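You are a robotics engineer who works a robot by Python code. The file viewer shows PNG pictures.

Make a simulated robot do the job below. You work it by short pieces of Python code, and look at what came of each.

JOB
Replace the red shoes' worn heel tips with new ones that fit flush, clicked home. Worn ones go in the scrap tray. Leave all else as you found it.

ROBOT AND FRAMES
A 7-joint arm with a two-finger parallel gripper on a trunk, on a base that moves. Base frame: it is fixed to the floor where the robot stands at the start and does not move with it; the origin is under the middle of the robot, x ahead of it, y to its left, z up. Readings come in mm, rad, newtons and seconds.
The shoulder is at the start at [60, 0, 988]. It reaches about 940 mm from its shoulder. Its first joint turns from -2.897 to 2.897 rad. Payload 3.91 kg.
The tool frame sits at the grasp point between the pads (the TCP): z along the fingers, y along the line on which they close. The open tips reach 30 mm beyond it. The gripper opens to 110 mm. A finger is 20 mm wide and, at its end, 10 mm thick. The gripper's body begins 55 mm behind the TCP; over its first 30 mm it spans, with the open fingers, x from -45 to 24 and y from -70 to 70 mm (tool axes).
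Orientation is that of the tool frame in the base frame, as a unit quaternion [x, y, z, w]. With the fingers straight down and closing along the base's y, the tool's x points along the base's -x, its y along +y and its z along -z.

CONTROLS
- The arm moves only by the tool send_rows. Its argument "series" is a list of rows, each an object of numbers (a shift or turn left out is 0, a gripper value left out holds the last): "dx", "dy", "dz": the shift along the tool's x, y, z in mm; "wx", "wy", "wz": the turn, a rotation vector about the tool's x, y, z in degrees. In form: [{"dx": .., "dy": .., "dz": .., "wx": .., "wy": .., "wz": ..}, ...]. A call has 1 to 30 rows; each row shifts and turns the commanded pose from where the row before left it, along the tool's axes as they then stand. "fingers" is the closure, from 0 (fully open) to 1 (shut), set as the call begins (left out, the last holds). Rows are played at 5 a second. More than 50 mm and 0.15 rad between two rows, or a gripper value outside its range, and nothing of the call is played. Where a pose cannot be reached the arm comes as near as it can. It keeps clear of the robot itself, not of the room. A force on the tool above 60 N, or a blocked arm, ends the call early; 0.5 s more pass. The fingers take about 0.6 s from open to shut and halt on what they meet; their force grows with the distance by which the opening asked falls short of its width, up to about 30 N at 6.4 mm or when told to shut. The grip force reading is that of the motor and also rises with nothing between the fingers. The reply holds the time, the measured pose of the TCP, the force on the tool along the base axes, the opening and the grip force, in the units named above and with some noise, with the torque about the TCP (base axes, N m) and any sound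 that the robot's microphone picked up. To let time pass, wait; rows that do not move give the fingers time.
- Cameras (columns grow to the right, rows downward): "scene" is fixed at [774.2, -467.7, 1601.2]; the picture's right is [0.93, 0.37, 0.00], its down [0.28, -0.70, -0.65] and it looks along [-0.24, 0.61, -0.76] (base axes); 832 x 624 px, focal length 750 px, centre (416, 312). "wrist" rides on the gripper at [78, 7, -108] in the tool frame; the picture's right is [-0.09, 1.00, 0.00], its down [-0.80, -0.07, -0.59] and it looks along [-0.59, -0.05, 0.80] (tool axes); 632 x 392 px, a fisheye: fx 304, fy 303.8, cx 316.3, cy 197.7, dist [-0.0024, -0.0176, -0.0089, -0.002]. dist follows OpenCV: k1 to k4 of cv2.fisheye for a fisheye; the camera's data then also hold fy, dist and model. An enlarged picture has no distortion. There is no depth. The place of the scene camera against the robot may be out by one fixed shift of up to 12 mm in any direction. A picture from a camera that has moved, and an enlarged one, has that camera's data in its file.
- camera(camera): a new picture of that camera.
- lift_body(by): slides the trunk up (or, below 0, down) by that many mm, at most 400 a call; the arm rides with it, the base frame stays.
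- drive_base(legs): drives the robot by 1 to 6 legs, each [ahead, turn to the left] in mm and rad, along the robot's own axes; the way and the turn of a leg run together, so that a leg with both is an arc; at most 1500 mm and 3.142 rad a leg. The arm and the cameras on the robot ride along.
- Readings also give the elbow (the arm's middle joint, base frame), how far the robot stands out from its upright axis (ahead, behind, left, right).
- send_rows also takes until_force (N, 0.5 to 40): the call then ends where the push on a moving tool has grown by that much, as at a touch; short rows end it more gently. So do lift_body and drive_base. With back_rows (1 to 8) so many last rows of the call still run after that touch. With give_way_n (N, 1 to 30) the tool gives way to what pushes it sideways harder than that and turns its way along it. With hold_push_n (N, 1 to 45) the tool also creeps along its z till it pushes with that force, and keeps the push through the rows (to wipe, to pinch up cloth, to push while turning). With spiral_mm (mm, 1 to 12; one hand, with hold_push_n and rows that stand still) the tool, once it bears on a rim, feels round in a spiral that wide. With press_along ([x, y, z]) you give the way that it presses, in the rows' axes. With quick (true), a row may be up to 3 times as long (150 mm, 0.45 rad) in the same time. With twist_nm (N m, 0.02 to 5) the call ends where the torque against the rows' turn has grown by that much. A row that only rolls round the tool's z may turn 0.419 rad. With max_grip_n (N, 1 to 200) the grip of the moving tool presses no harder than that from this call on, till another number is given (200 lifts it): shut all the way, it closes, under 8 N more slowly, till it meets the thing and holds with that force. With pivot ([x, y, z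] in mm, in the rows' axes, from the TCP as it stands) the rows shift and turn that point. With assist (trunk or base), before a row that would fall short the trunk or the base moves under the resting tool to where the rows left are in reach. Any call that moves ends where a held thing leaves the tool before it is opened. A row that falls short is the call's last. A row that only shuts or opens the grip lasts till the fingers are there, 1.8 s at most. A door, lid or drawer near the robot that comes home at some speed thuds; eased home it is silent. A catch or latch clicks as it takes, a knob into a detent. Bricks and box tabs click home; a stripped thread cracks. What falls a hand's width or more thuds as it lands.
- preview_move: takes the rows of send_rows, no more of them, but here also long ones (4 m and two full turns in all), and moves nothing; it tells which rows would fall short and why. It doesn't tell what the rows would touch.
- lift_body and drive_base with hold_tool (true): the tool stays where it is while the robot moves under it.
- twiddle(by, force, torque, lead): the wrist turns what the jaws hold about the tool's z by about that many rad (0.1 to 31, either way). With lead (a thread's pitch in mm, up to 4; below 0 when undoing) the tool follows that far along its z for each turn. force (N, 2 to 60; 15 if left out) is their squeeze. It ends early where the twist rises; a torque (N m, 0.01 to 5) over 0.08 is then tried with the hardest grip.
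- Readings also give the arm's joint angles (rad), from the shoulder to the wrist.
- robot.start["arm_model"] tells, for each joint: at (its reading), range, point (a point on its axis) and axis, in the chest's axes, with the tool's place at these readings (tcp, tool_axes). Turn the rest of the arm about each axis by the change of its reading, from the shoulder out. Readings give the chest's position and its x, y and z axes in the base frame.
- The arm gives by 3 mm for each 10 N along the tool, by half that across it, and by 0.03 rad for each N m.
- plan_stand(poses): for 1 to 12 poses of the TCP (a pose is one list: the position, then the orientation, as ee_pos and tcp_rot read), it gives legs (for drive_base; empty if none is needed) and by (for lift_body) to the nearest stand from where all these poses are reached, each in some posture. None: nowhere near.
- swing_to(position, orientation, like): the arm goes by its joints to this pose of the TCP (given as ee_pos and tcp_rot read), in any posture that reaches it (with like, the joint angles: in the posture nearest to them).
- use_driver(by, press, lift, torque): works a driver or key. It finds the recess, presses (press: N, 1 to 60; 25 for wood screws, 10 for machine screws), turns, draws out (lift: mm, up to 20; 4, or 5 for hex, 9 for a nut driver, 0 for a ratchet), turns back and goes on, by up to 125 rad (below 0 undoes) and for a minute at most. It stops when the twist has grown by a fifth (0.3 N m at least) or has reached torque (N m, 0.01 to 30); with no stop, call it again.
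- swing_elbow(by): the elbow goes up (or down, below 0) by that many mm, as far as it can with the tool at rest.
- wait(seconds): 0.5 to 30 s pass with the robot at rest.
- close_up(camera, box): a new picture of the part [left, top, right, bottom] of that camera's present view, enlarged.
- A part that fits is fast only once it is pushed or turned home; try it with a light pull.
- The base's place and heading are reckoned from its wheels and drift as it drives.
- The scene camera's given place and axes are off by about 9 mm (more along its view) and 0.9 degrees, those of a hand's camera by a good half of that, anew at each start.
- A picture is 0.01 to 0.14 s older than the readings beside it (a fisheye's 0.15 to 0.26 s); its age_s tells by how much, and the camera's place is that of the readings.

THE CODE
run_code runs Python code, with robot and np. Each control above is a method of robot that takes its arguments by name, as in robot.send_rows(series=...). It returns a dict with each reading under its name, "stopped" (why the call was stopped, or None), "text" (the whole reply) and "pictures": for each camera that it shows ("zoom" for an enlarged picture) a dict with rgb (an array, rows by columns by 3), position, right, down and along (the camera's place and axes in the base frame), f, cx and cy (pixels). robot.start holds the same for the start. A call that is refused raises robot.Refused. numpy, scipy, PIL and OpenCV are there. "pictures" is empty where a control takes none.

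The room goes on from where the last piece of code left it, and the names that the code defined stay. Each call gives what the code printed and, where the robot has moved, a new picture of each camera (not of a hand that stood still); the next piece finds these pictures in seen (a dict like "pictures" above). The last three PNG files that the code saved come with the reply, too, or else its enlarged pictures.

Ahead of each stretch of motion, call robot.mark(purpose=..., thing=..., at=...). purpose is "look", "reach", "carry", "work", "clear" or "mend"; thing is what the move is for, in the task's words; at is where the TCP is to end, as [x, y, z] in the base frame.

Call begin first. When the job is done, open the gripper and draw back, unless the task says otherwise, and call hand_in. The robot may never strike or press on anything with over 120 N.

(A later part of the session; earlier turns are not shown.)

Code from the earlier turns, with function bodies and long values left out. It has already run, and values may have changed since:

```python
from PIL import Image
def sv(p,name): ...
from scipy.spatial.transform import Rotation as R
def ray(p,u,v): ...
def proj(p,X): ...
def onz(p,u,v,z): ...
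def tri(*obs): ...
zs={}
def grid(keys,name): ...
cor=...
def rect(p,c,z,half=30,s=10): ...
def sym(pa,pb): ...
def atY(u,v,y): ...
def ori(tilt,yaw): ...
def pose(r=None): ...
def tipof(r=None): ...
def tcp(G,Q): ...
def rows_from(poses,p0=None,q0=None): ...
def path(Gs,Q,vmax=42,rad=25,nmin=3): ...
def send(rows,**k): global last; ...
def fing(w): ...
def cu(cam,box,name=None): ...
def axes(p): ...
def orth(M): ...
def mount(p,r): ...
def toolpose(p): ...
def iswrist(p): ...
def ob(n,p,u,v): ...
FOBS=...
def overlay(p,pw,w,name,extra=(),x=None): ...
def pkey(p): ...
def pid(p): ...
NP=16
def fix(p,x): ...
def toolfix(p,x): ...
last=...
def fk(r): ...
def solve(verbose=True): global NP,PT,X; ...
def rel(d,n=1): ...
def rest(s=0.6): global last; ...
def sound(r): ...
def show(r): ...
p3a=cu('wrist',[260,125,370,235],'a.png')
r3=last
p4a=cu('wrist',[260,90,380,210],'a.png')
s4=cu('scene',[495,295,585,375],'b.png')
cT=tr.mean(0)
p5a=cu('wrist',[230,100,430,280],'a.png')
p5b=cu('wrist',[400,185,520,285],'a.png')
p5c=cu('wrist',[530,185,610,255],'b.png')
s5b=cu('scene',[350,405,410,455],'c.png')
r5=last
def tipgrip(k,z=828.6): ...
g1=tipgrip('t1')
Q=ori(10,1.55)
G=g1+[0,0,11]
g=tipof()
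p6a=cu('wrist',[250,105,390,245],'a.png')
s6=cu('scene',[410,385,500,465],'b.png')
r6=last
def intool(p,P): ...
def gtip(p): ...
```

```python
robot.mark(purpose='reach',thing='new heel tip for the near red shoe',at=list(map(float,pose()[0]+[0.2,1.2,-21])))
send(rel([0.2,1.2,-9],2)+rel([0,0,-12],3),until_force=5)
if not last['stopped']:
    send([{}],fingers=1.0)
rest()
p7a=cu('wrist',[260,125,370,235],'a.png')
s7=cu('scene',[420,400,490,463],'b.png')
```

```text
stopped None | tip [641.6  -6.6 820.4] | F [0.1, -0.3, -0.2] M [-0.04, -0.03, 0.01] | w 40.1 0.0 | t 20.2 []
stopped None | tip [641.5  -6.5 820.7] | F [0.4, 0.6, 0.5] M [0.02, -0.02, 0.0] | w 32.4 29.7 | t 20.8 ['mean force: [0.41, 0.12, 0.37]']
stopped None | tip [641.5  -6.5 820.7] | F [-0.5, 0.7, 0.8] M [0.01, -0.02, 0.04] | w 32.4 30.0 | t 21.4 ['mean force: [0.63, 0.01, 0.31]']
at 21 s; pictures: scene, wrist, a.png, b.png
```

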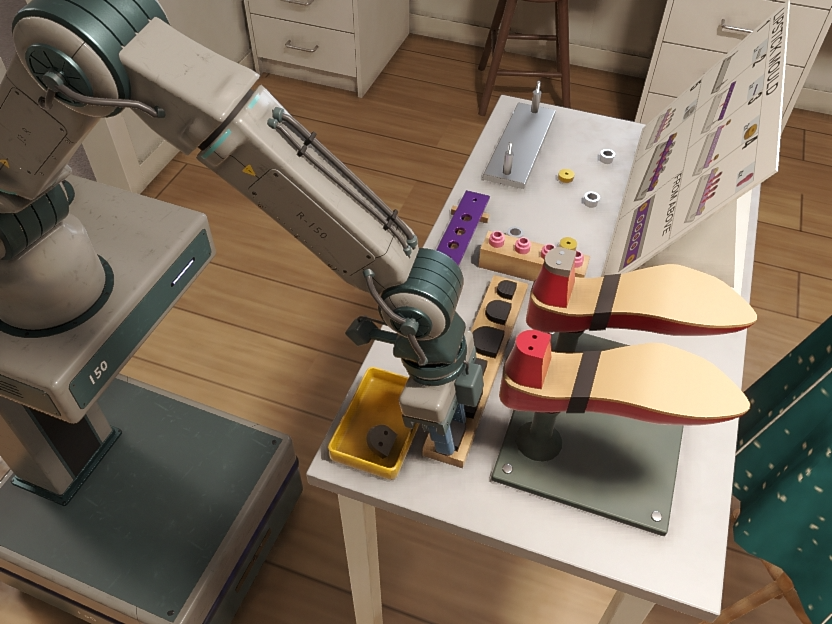

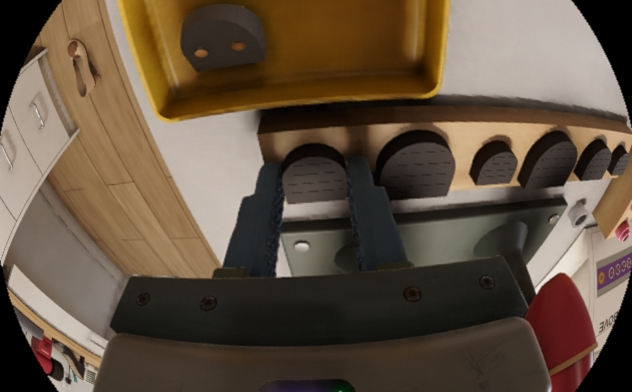

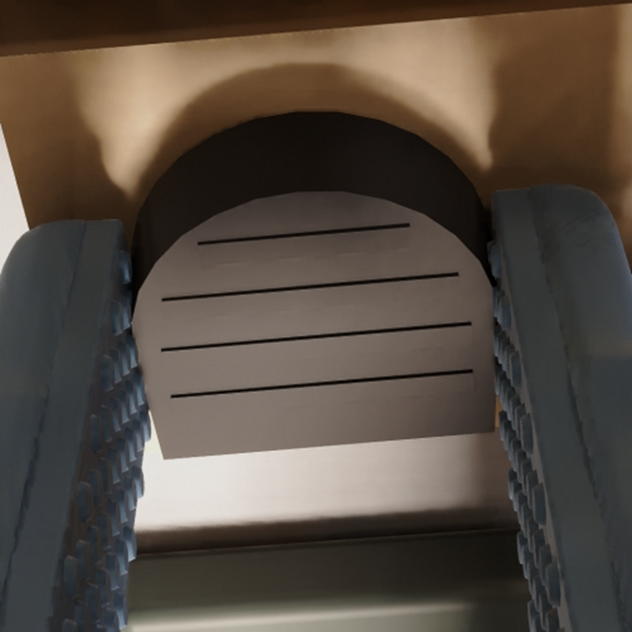

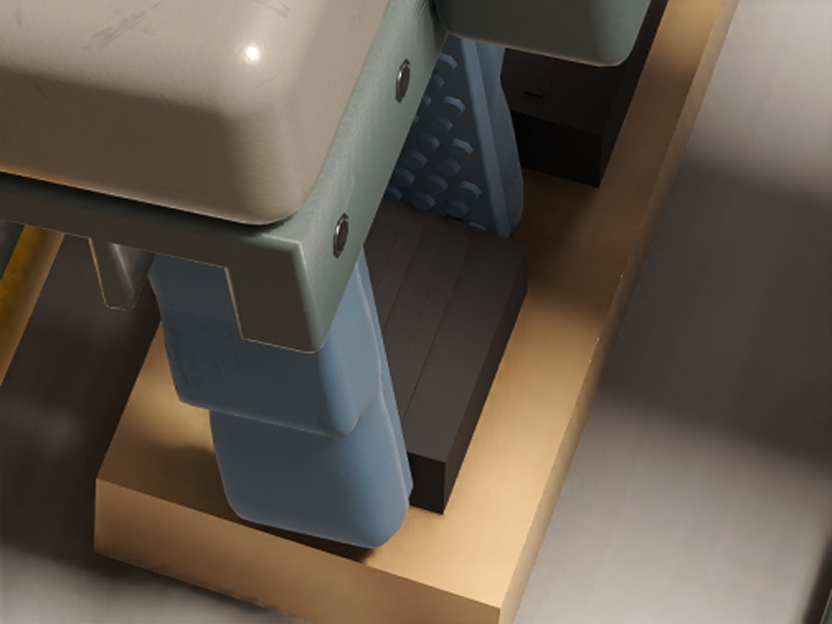

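```python
r7=last;g=tipof()
G=np.array([710.4,30.5,1003])
robot.mark(purpose='carry',thing='new heel tip to the near red shoe',at=list(map(float,tcp(G,Q))))
send(path([[g[0],g[1],885],[640,12,1022],[G[0],G[1],1022],G],Q,vmax=36,rad=40))
rest(0.8)
p8a=cu('wrist',[260,110,370,220],'a.png')
s8=cu('scene',[500,305,570,368],'b.png')
```

```text
stopped None | tip [ 711.7   31.9 1001.6] | F [-0.5, -0.4, -0.6] M [0.01, 0.03, -0.03] | w 32.4 29.9 | t 24.2 []
stopped None | tip [ 711.4   31.9 1002.1] | F [-0.8, -0.2, 0.1] M [-0.02, -0.01, -0.01] | w 32.4 29.7 | t 25.0 ['mean force: [-0.09, 0.15, 0.02]']
at 25 s; pictures: scene, wrist, a.png, b.png
```

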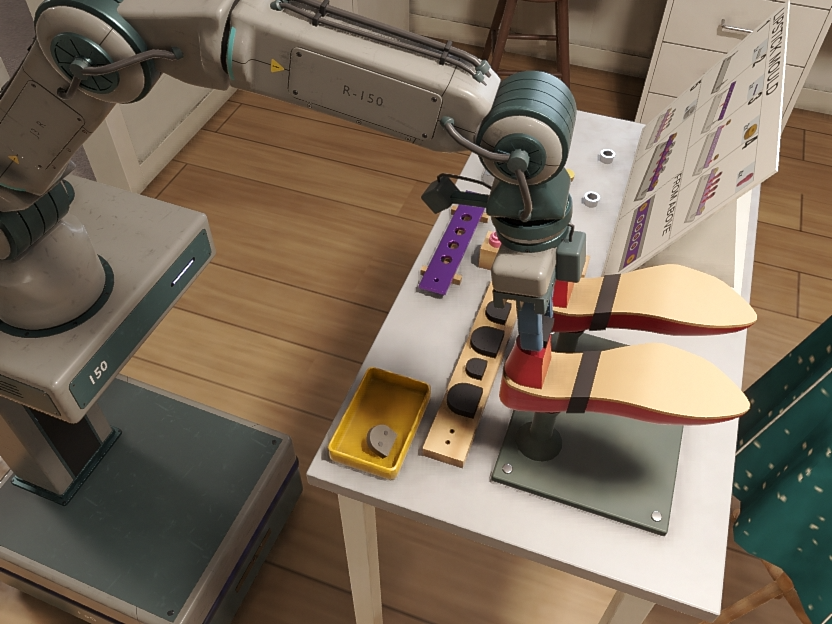

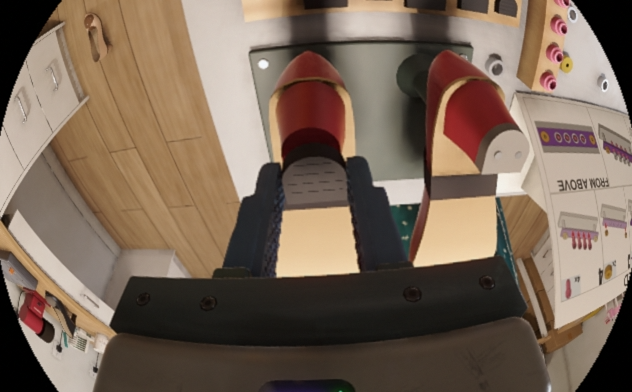

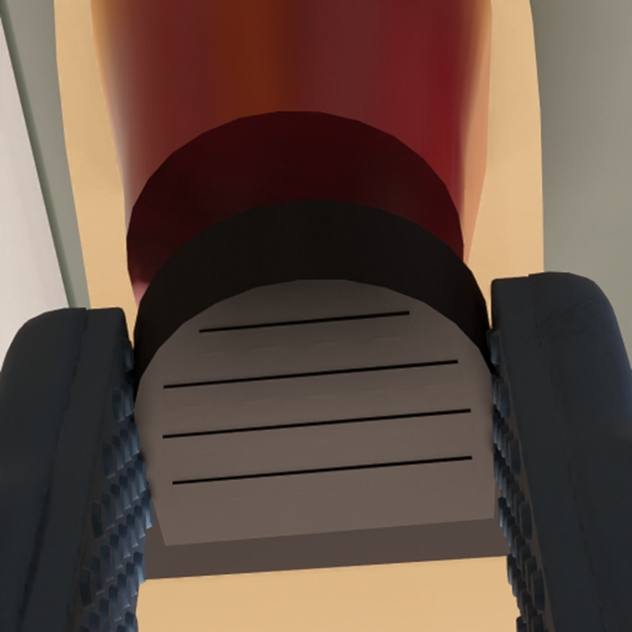

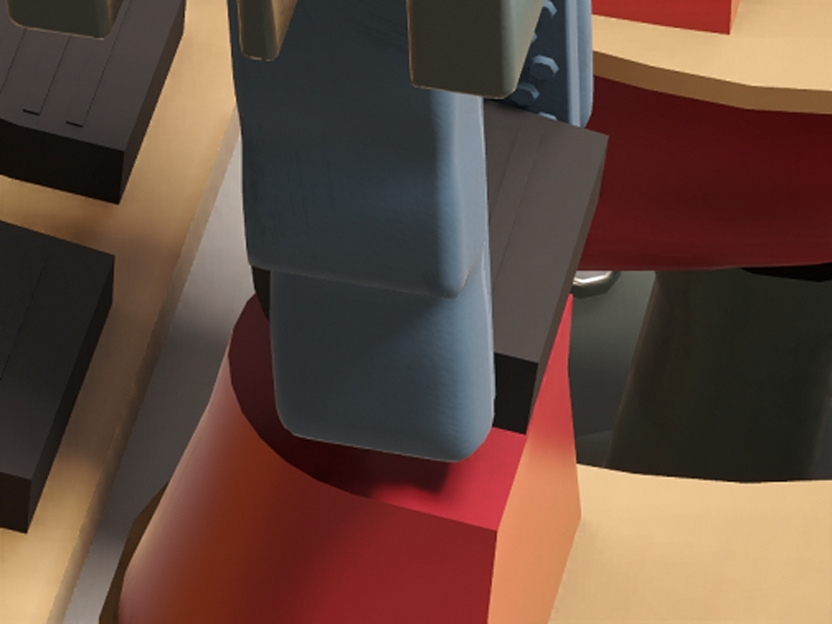

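```python
r8=last
p8b=cu('wrist',[472,118,536,182],'c.png')
ob('Nn',s8,536,361);ob('Nn',p8a,165,545);ob('Nf',s8,608,137);ob('Nf',p8a,493,518)
s=solve(False)
for n in ('Nn','Nf','An','Af'): print(n,PT[n])
def gam(im,g=.5): return ((im/255.)**g*255).astype('u1')
cA=(PT['Apn']+PT['Apf'])/2;print(cA)
zh=PT['Ahn'][2];zn=(PT['Nn'][2]+PT['Nf'][2])/2
def rc(p,z,c=None): 
    q=fix(p,X);q['rgb']=gam(q['rgb']);return rect(q,cA if c is None else c,z,half=20,s=14)
Image.fromarray(np.vstack([np.hstack([rc(p4a,zh),rc(p8a,zh),rc(p8a,zn)]),np.hstack([rc(s4,zh),rc(s8,zh),rc(s8,zn)])])).save('a.png')
```

```text
Nn [ 723.52    17.036 1009.524]
Nf [ 722.631   48.849 1008.851]
An [723.303  14.777 996.085]
Af [722.389  46.646 996.133]
[708.357  30.287 996.271]
at 25 s; pictures: c.png, a.png
```

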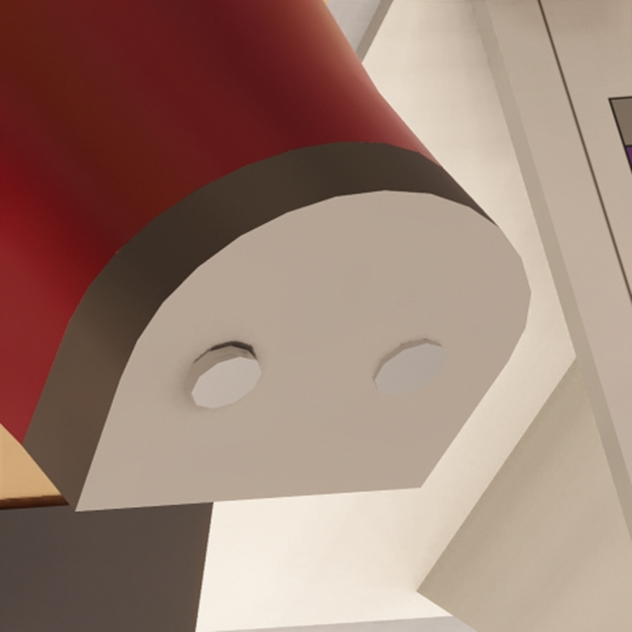

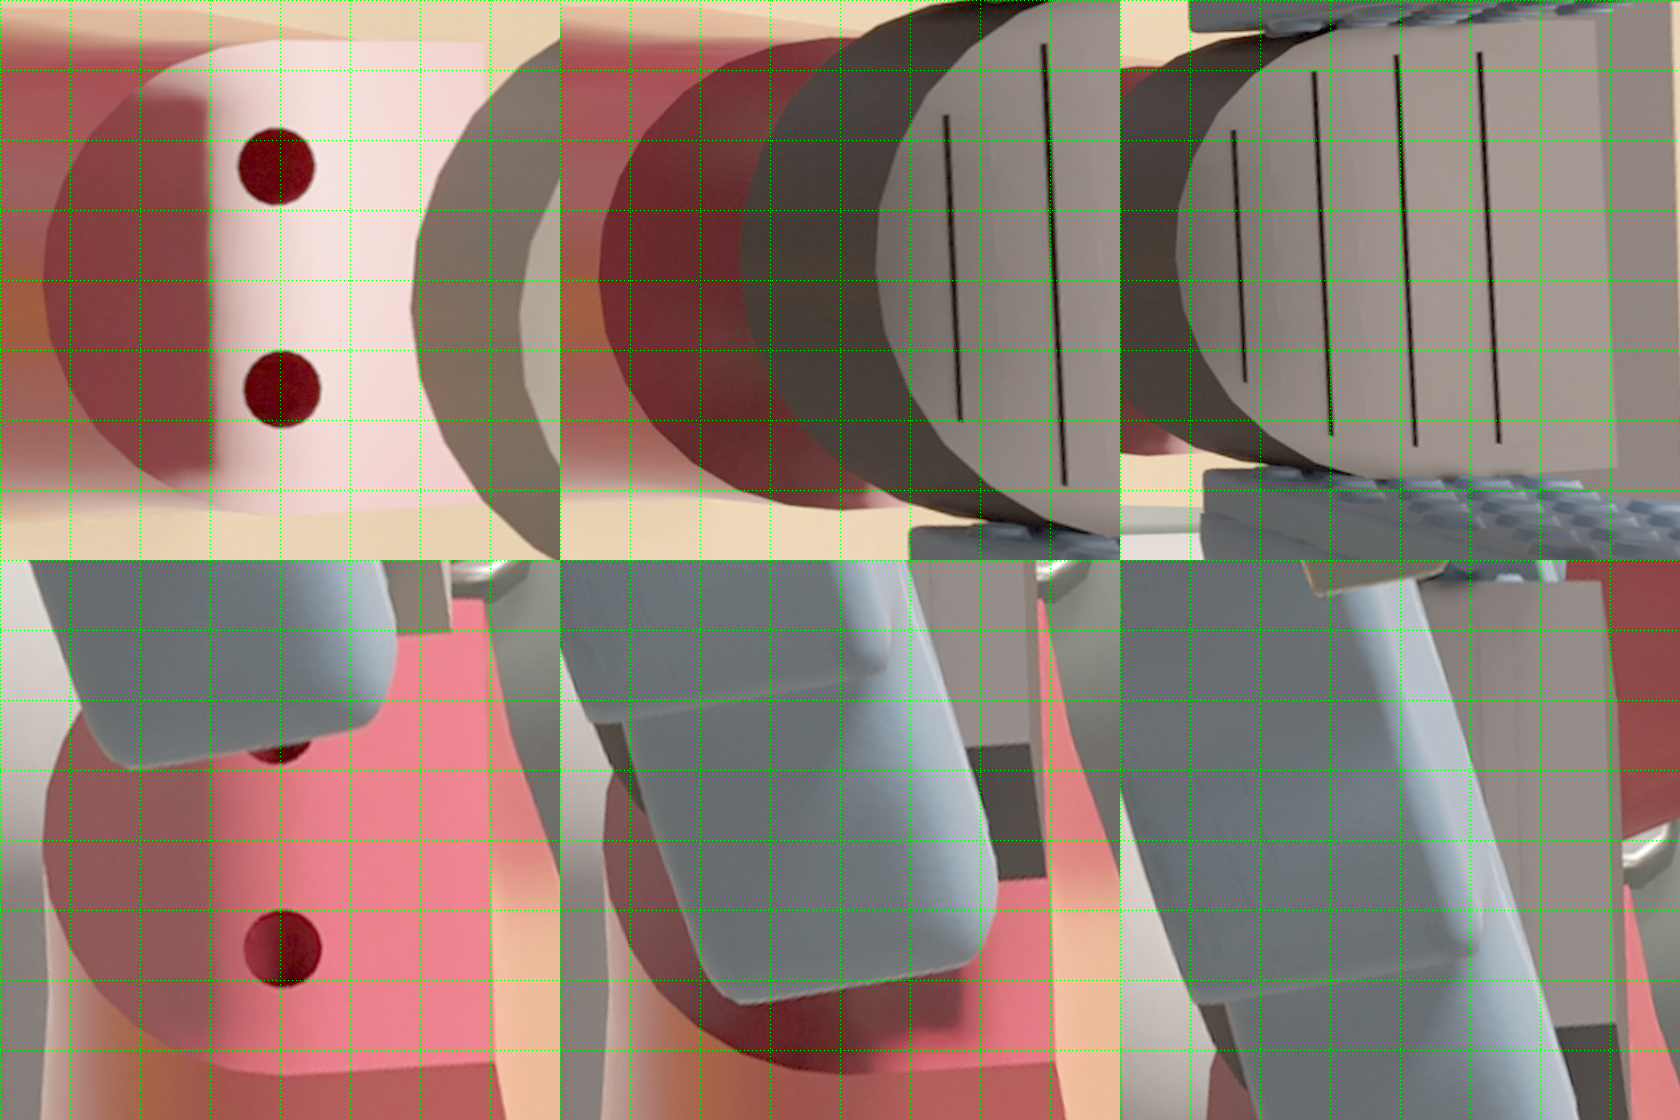

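```python
for n,c in [('Bpn',(226.5,382)),('Bpf',(411,370)),('Bn',(76,511.5)),('Bf',(421,487)),('Bnb',(24,442))]: ob(n,p8b,*c)
s=solve(False)
for n in ('Nn','Nf','An','Af'): print(n,PT[n])
print((PT['An']+PT['Af']-PT['Nn']-PT['Nf'])/2)
for p,r_ in [(p3a,r3),(p7a,r7),(p8a,r8)]:
    print((R.from_matrix(toolpose(p)[1])*Q.inv()).as_rotvec(degrees=True),(pose(r_)[1]*Q.inv()).as_rotvec(degrees=True))
print(X[15:15+6*NP].reshape(-1,6)[pid(p8a)])
```

```text
Nn [ 723.517   16.943 1009.682]
Nf [ 722.621   48.723 1009.023]
An [723.277  14.812 996.068]
Af [722.358  46.676 996.115]
[ -0.252  -2.089 -13.26 ]
[-0.09   0.056  0.001] [-0.132  0.128 -0.066]
[ 0.102 -0.074 -0.112] [ 0.234 -0.095 -0.264]
[-0.046  0.292  0.295] [-0.165  0.356  0.277]
[ 0.176 -0.031  0.121  0.003 -0.01  -0.005]
at 25 s; pictures: none, as the robot has not moved
```

```python
def corr_rows(d,rv,downs):
    g=tipof();q=R.from_rotvec(rv,degrees=True)*pose()[1]
    return rows_from([(tcp(g+[d[0],d[1],-z],q),q) for z in downs])
robot.mark(purpose='work',thing='new heel tip into the near heel',at=list(map(float,pose()[0]+[-0.3,-1.95,-13.3])))
send(corr_rows([-0.3,-1.95],[0,-0.35,-0.5],[1,2.5,4,5.5,7,8.5,10,11.5,13,14.5]),until_force=6)
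rest()
p9a=cu('wrist',[260,110,370,220],'a.png')
s9=cu('scene',[500,305,570,368],'b.png')
```

```text
stopped stopped in row 9: the force on the tool changed by as much as was asked; the commanded pose now lies on the row's line, as far along as the tool got | tip [711.3  29.5 994. ] | F [0.2, -1.1, 0.1] M [-0.01, 0.0, 0.04] | w 32.4 29.2 | t 27.4 ["stopped in row 9: the force on the tool changed by as much as was asked; the commanded pose now lies on the row's line, as far along as the tool got"]
stopped None | tip [711.3  29.6 994. ] | F [0.1, -0.4, 0.1] M [0.01, 0.0, 0.0] | w 32.4 30.1 | t 28.0 ['mean force: [0.73, -0.22, 0.14]']
at 28 s; pictures: scene, wrist, a.png, b.png
```

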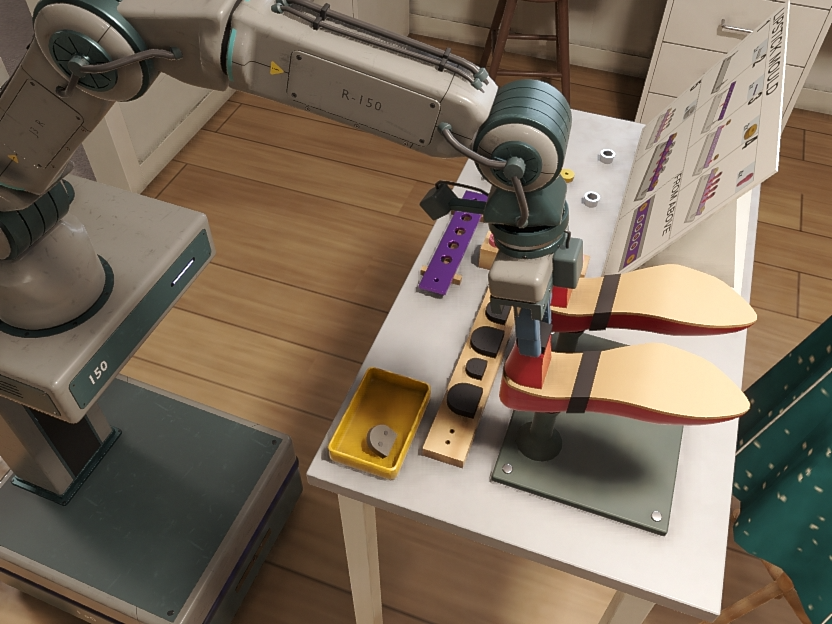

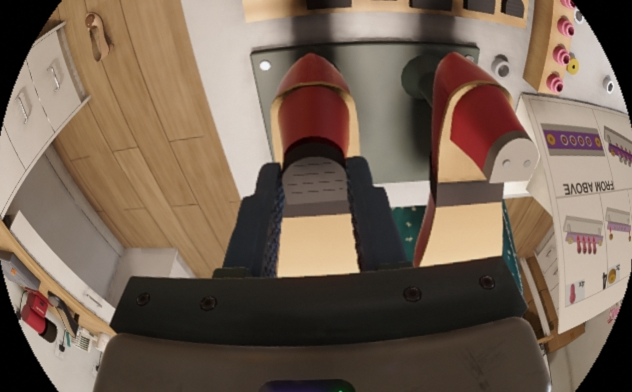

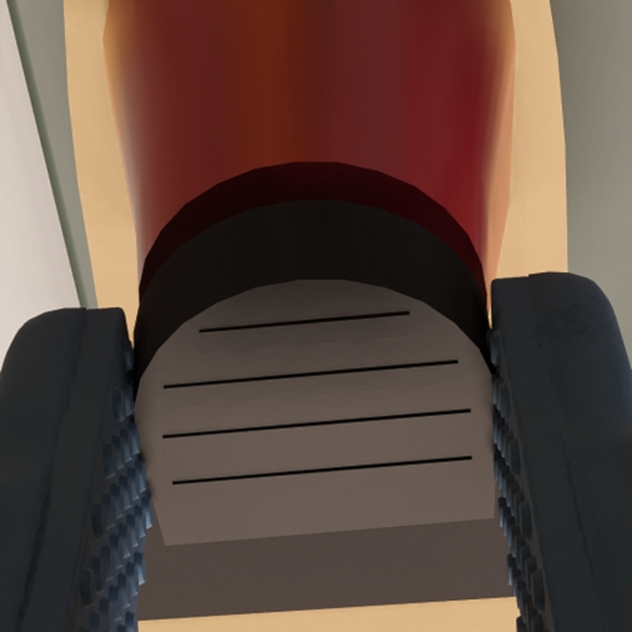

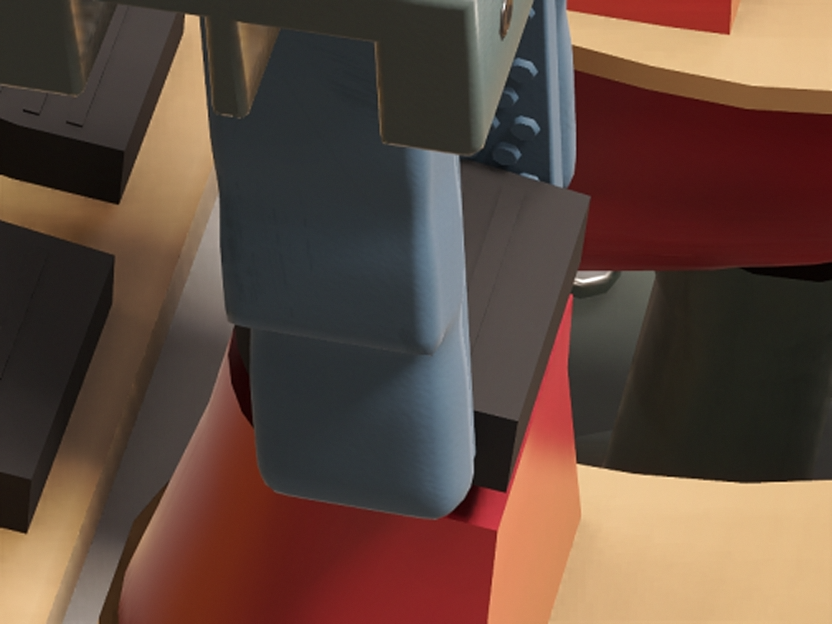

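```python
print(tri((fix(s9,X),517,420),(fix(p9a,X),165,545)),tri((fix(s9,X),590,197),(fix(p9a,X),493,518)))
dn=[float(v) for v in pose()[1].inv().apply([0,0,-1])]
robot.mark(purpose='work',thing='press the new heel tip home on the near shoe',at=list(map(float,pose()[0]+[0,0,-5.3])))
send([{}]*6,hold_push_n=30,press_along=dn)
p10a=cu('wrist',[260,110,370,220],'a.png')
s10=cu('scene',[500,305,570,368],'b.png')
```

```text
(array([ 723.3,   15.2, 1002.6]), [0.3, 0.3]) (array([ 722.5,   47. , 1001.7]), [0.3, 0.3])
stopped None | tip [711.1  30.4 987.7] | F [4.4, -0.8, 28.0] M [0.14, -0.21, 0.01] | w 32.4 29.9 | t 29.3 ['mean force: [0.9, -0.44, 16.06]', 'heard: snap']
at 29 s; pictures: scene, wrist, a.png, b.png
```

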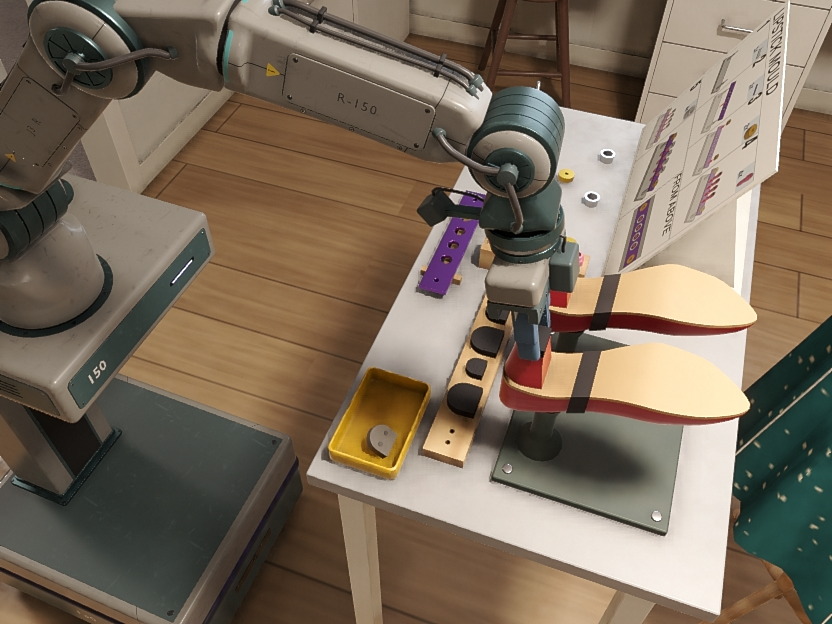

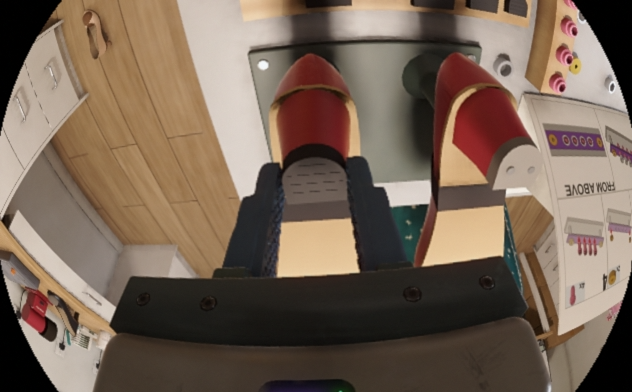

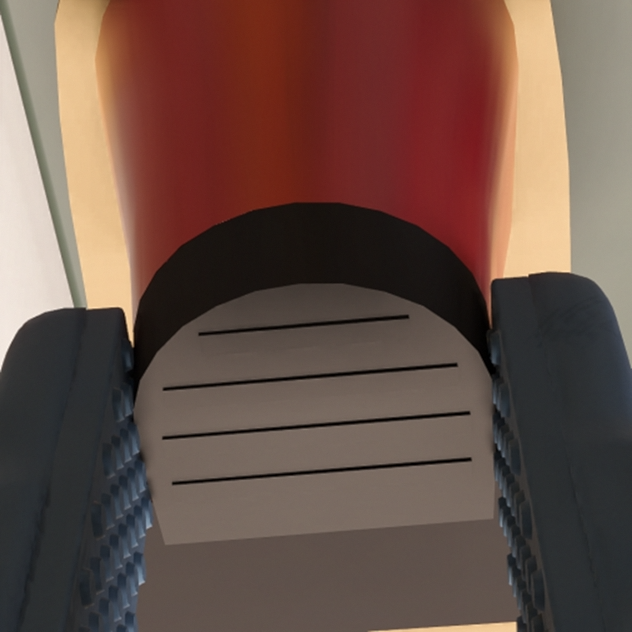

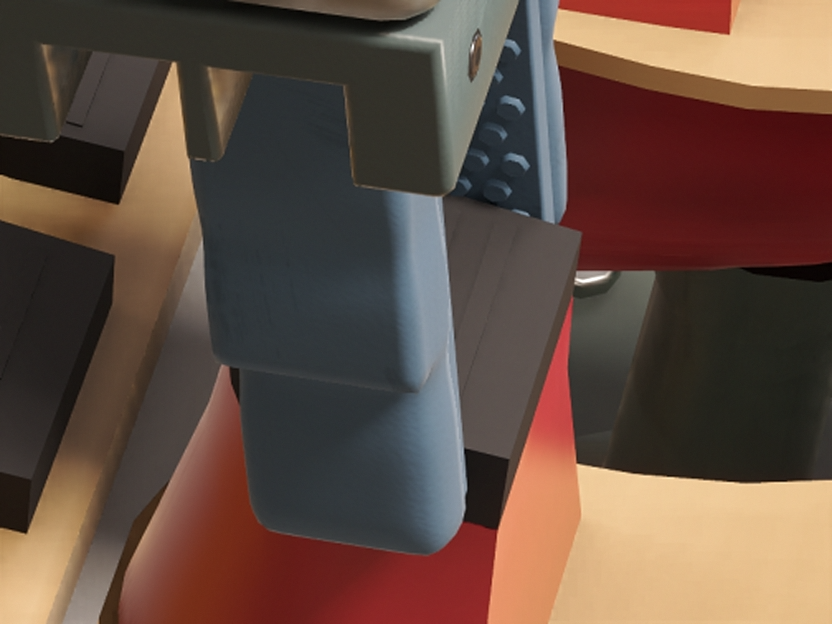

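```python
robot.mark(purpose='work',thing='light pull on the new heel tip of the near shoe',at=list(map(float,pose()[0])))
send(rel([0,0,6],2)+[{},{}])
```

```text
stopped None | tip [711.2  30.3 987.7] | F [2.3, 0.3, 19.2] M [0.09, -0.19, -0.01] | w 32.4 30.0 | t 30.2 ['mean force: [2.58, 0.04, 18.5]']
at 30 s; pictures: scene, wrist
```

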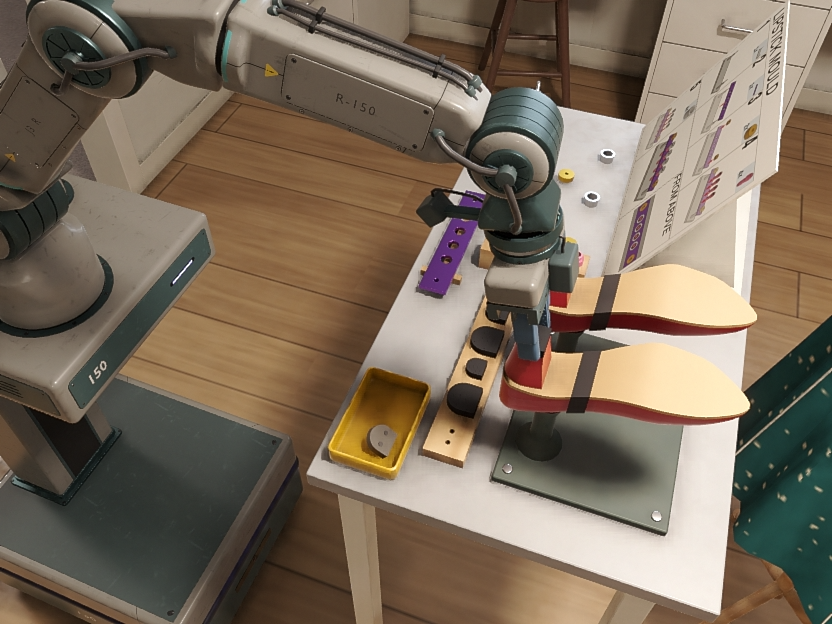

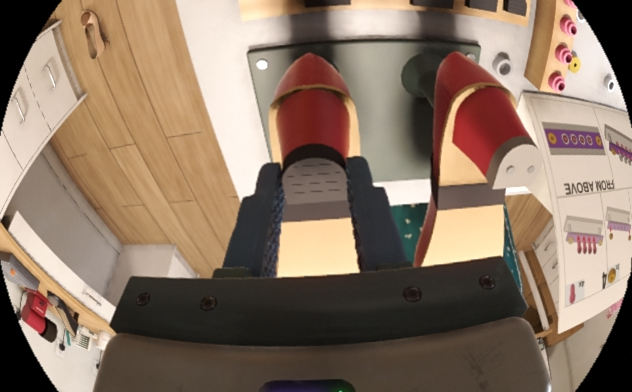

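```python
def meanF(r=None):
    r=r or last
    return np.array(r.get('mean force',r['wrist_force']),float)
f0=meanF()[2]
send(rel([0,0,7],2)+[{},{}])
f1=meanF()[2];k=(f0-f1)/7;print('k',k)
if f1>-2.5:
    send(rel([0,0,min(5,(f1+4)/max(k,2))],2)+[{},{}])
```

```text
stopped None | tip [711.3  30.3 987.7] | F [0.2, -0.3, 6.7] M [0.15, -0.1, 0.01] | w 32.4 30.3 | t 31.1 ['mean force: [-0.61, -0.13, 6.22]']
k 1.7542857142857144
stopped None | tip [711.2  30.4 988.2] | F [-2.4, 0.5, -2.8] M [0.11, -0.04, 0.01] | w 32.4 29.8 | t 32.0 ['mean force: [-2.59, 0.98, -1.88]']
at 32 s; pictures: scene, wrist
```

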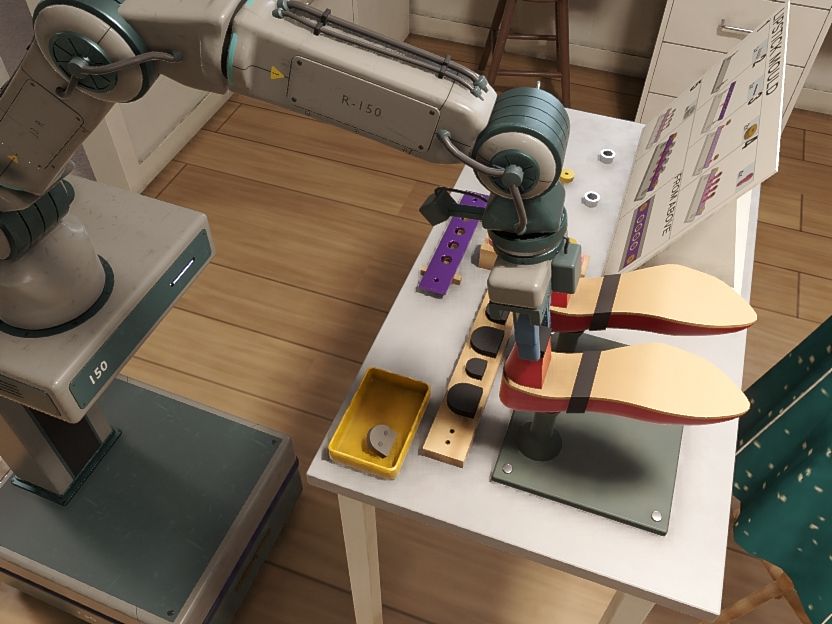

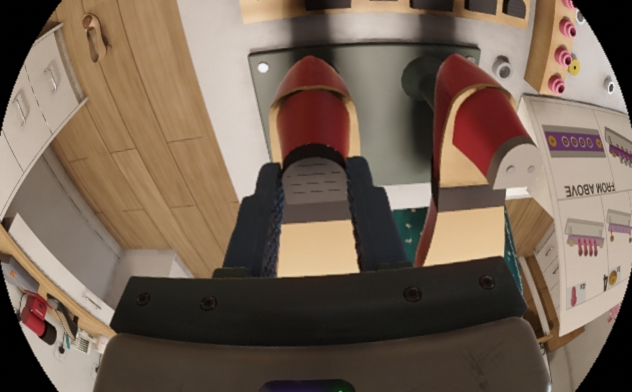

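```python
send(rel([-0.7,0,1.8],1)+[{},{},{}])
s11=cu('scene',[500,305,570,368],'b.png')
```

```text
stopped None | tip [711.2  30.4 988.2] | F [-0.5, 0.7, -8.2] M [0.08, -0.04, 0.0] | w 32.4 30.1 | t 32.9 ['mean force: [-0.15, 0.63, -7.54]']
at 33 s; pictures: scene, wrist, b.png
```

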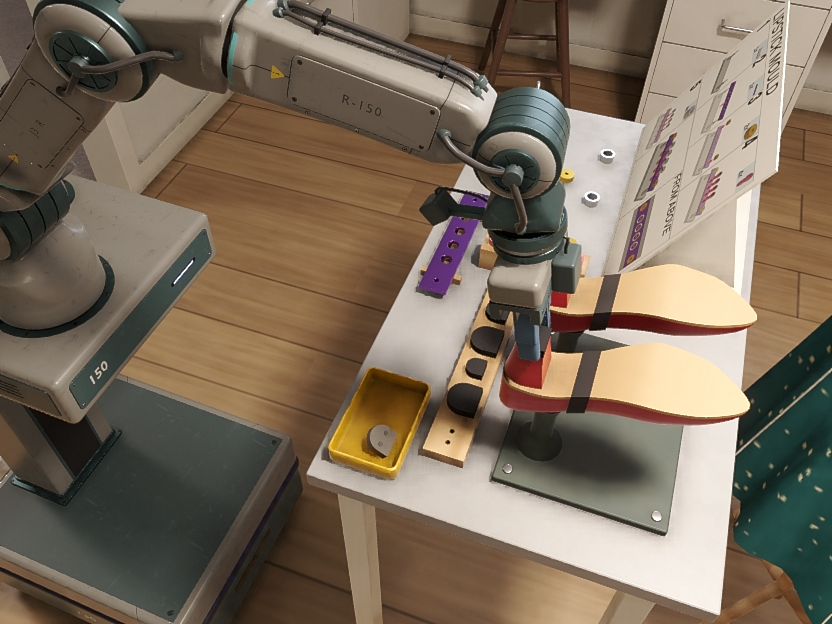

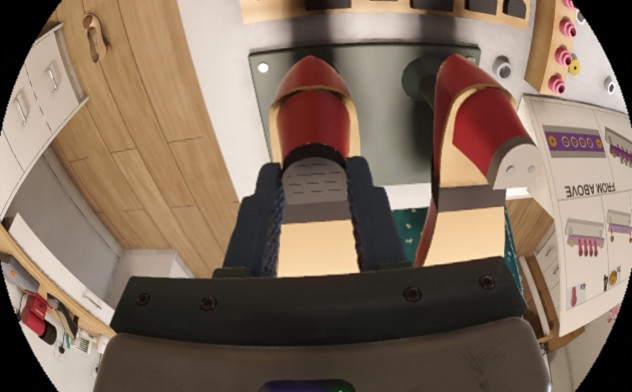

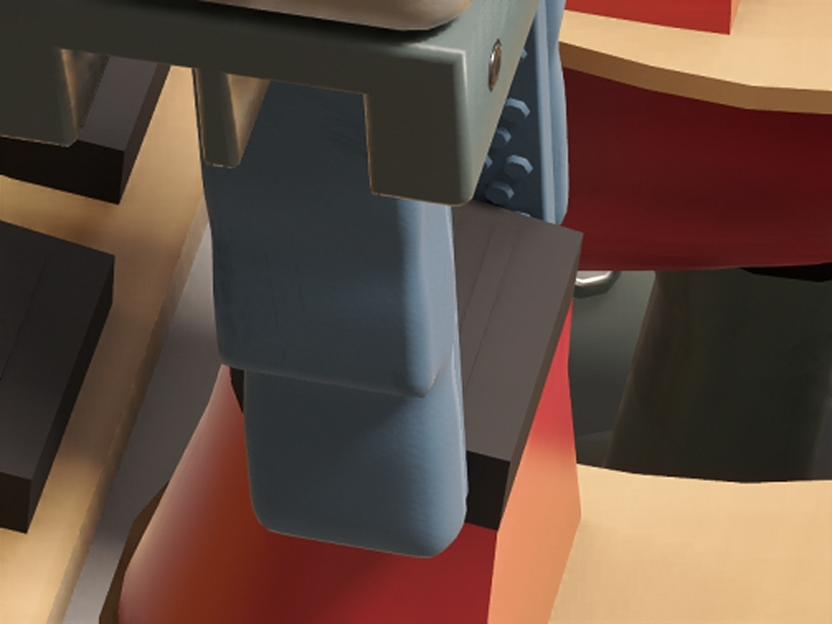

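```python
robot.mark(purpose='clear',thing='new heel tip on the near red shoe',at=list(map(float,pose()[0])))
send([{}],fingers=fing(48))
g=tipof()
dAB=(PT['Bpn']+PT['Bpf']-PT['Apn']-PT['Apf'])/2;print(dAB)
G=np.array([710.8,30.3,988.2])+dAB
robot.mark(purpose='reach',thing='worn heel tip of the far red shoe',at=list(map(float,tcp(G,Q))))
send(path([[g[0],g[1],1024],[G[0],G[1],1024],G],Q,vmax=24,rad=18))
rest(0.8)
p12a=cu('wrist',[260,125,370,235],'a.png')
s12=cu('scene',[490,230,650,400],'b.png')
p12b=cu('wrist',[70,130,170,230],'c.png')
```

```text
stopped None | tip [711.2  30.3 988.3] | F [-0.4, -0.9, 0.0] M [-0.01, 0.0, 0.01] | w 48.0 0.1 | t 34.4 ['mean force: [0.34, 0.25, -1.02]']
[ -3.488 119.515   0.032]
stopped None | tip [705.6 149.3 991. ] | F [-0.2, -0.3, -0.1] M [0.02, 0.0, 0.01] | w 48.0 0.1 | t 37.0 []
stopped None | tip [705.6 149.5 991. ] | F [0.5, -0.4, -0.5] M [-0.01, 0.0, 0.0] | w 48.0 0.1 | t 37.8 ['mean force: [-0.17, -0.16, -0.23]']
at 38 s; pictures: scene, wrist, a.png, b.png, c.png
```

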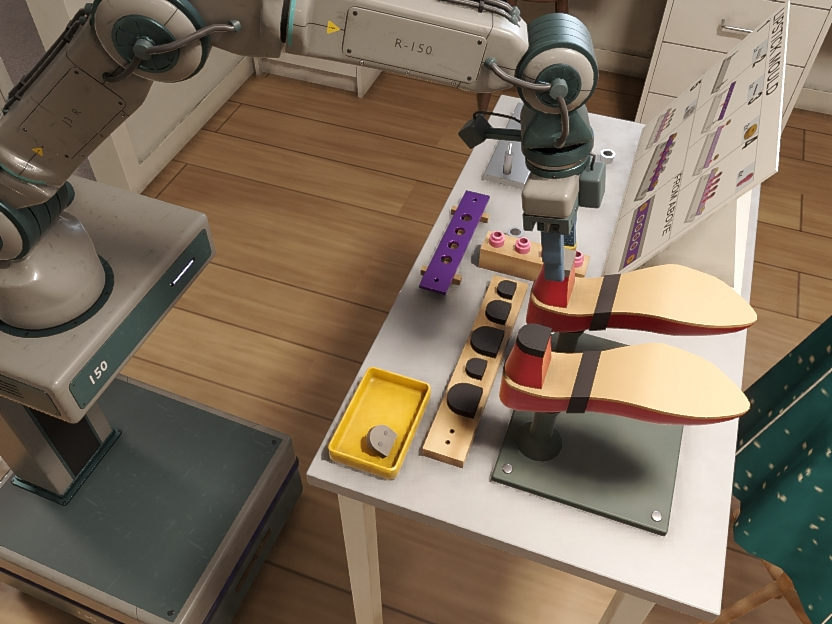

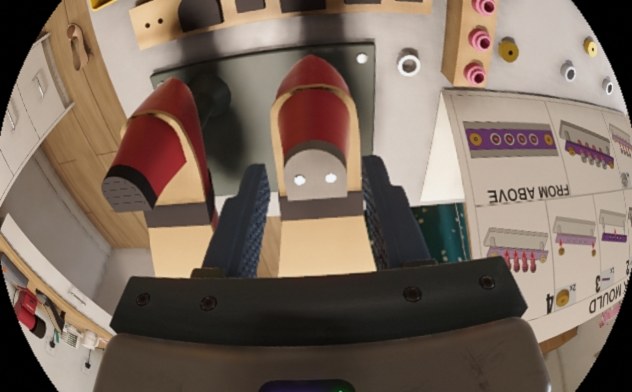

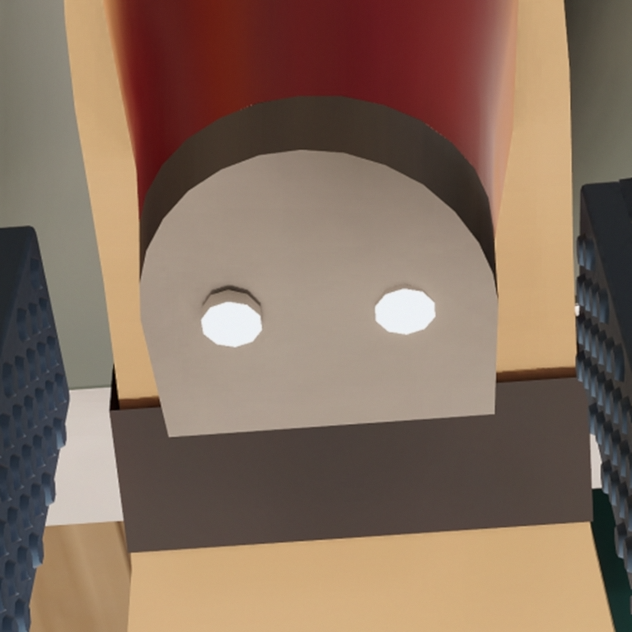

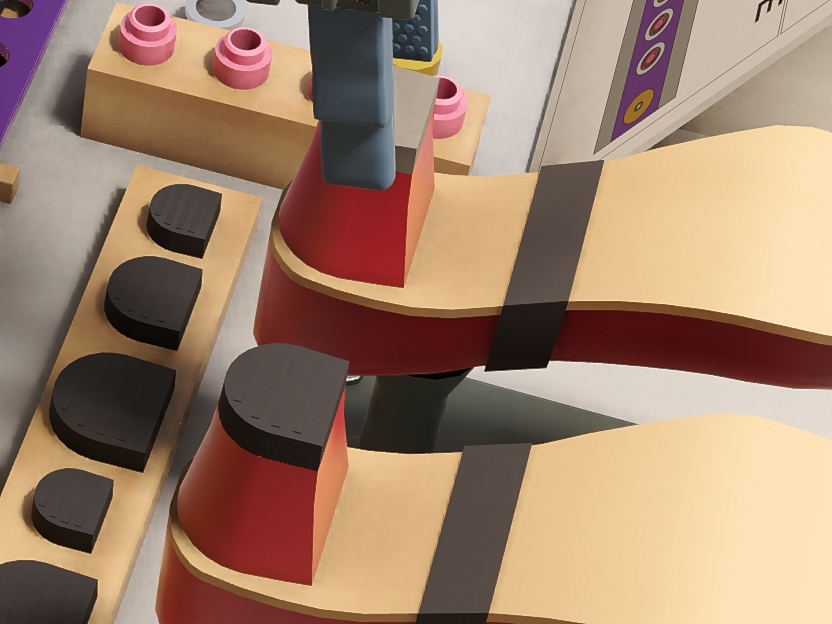

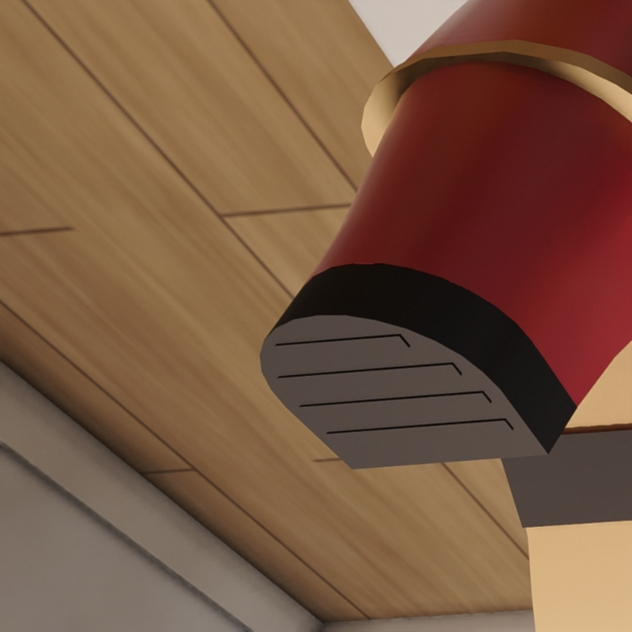

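```python
r12=last
for n,c in [('Bpn',(231.5,324)),('Bpf',(405,311.5)),('Bn',(169,437)),('Bf',(495,413.5))]: ob(n,p12a,*c)
FOBS.append((s12,p12a,-1,24,433,61))
s=solve(False)
now=(PT['Bn']+PT['Bf'])/2-gtip(p12a);ref=(PT['An']+PT['Af'])/2-gtip(p3a)
e=(R.from_matrix(toolpose(p12a)[1])*Q.inv()).as_rotvec(degrees=True)
d=now-ref+[0,0,0.5];print(now,ref,d,e)
assert np.linalg.norm(d)<6
robot.mark(purpose='reach',thing='worn heel tip of the far red shoe',at=list(map(float,pose()[0]+d)))
send(corr_rows(d,-e,[-d[2]]))
send([{}],fingers=1.0)
rest()
p13a=cu('wrist',[260,125,370,235],'a.png')
s13=cu('scene',[525,235,595,298],'b.png')
```

```text
[13.362  0.702  4.133] [11.665  0.354  9.349] [ 1.697  0.348 -4.716] [-0.217 -0.365 -0.131]
stopped None | tip [706.7 150.4 986.5] | F [-0.4, 0.0, 0.2] M [-0.01, -0.01, -0.03] | w 48.0 0.0 | t 38.5 []
stopped None | tip [706.9 150.7 986.7] | F [-0.4, -0.3, 0.4] M [0.01, 0.04, 0.04] | w 32.2 29.5 | t 39.4 ['mean force: [0.07, -0.17, 0.05]']
stopped None | tip [706.9 150.7 986.7] | F [-0.5, 0.0, 0.1] M [0.02, 0.01, 0.01] | w 32.2 29.6 | t 40.0 ['mean force: [-0.24, -0.2, 0.27]']
at 40 s; pictures: scene, wrist, a.png, b.png
```

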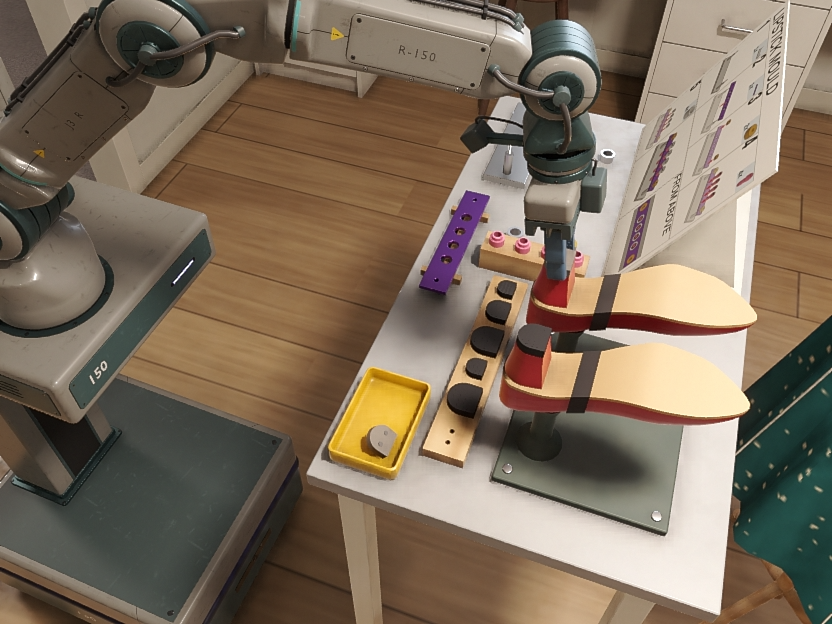

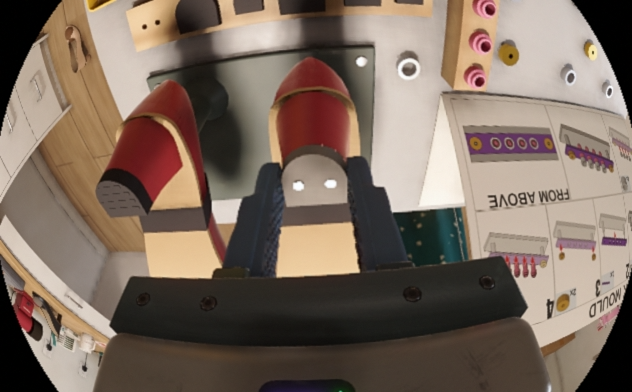

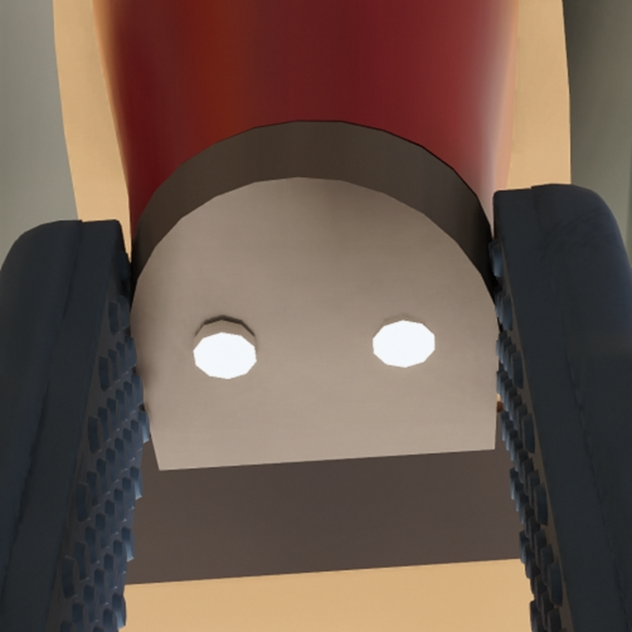

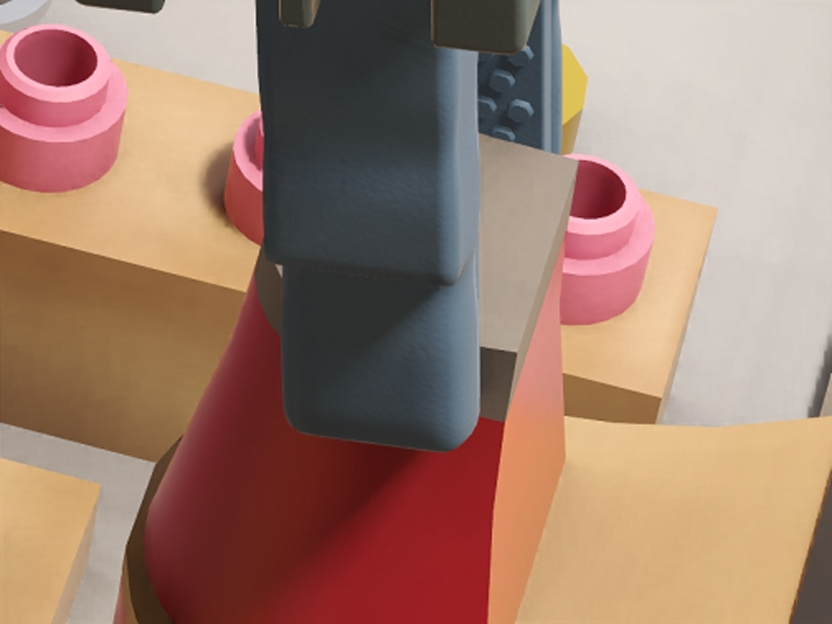

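```python
r13=last
for n,c in [('Bpn',(225,355)),('Bpf',(403.5,343.5)),('Bn',(159.5,470)),('Bf',(495,448.5))]: ob(n,p13a,*c)
robot.mark(purpose='work',thing='worn heel tip of the far red shoe',at=list(map(float,pose()[0]+[0,0,34])))
send(rel([0,0,18],6)+rel([0,0,16],2))
s14=cu('scene',[515,215,605,295],'a.png')
if not last['stopped'] and 31<last['grip_width']<33.5 and tipof()[2]>1017:
    G=[cT[0]+1,cT[1]+28,821]
    robot.mark(purpose='carry',thing='worn heel tip to the scrap tray',at=list(map(float,tcp(np.array(G)-[0,0,5],Q))))
    send(path([[595,110,1022],[G[0],G[1],875],G],Q,rad=60))
    send(rel([0,0,816-tipof()[2]],2),until_force=2.5)
s15=cu('scene',[310,330,500,490],'b.png')
```

```text
stopped None | tip [ 706.6  150.2 1022. ] | F [-0.5, -0.6, 0.3] M [0.02, 0.03, -0.01] | w 32.4 29.6 | t 42.0 ['heard: pop']
stopped None | tip [557.5   9.8 819.2] | F [0.6, 0.4, 0.1] M [-0.02, 0.02, -0.01] | w 32.4 29.5 | t 45.0 []
stopped None | tip [556.   10.5 815.5] | F [0.1, 0.5, -0.4] M [-0.03, 0.0, -0.03] | w 32.4 29.8 | t 45.9 []
at 46 s; pictures: scene, wrist, a.png, b.png
```

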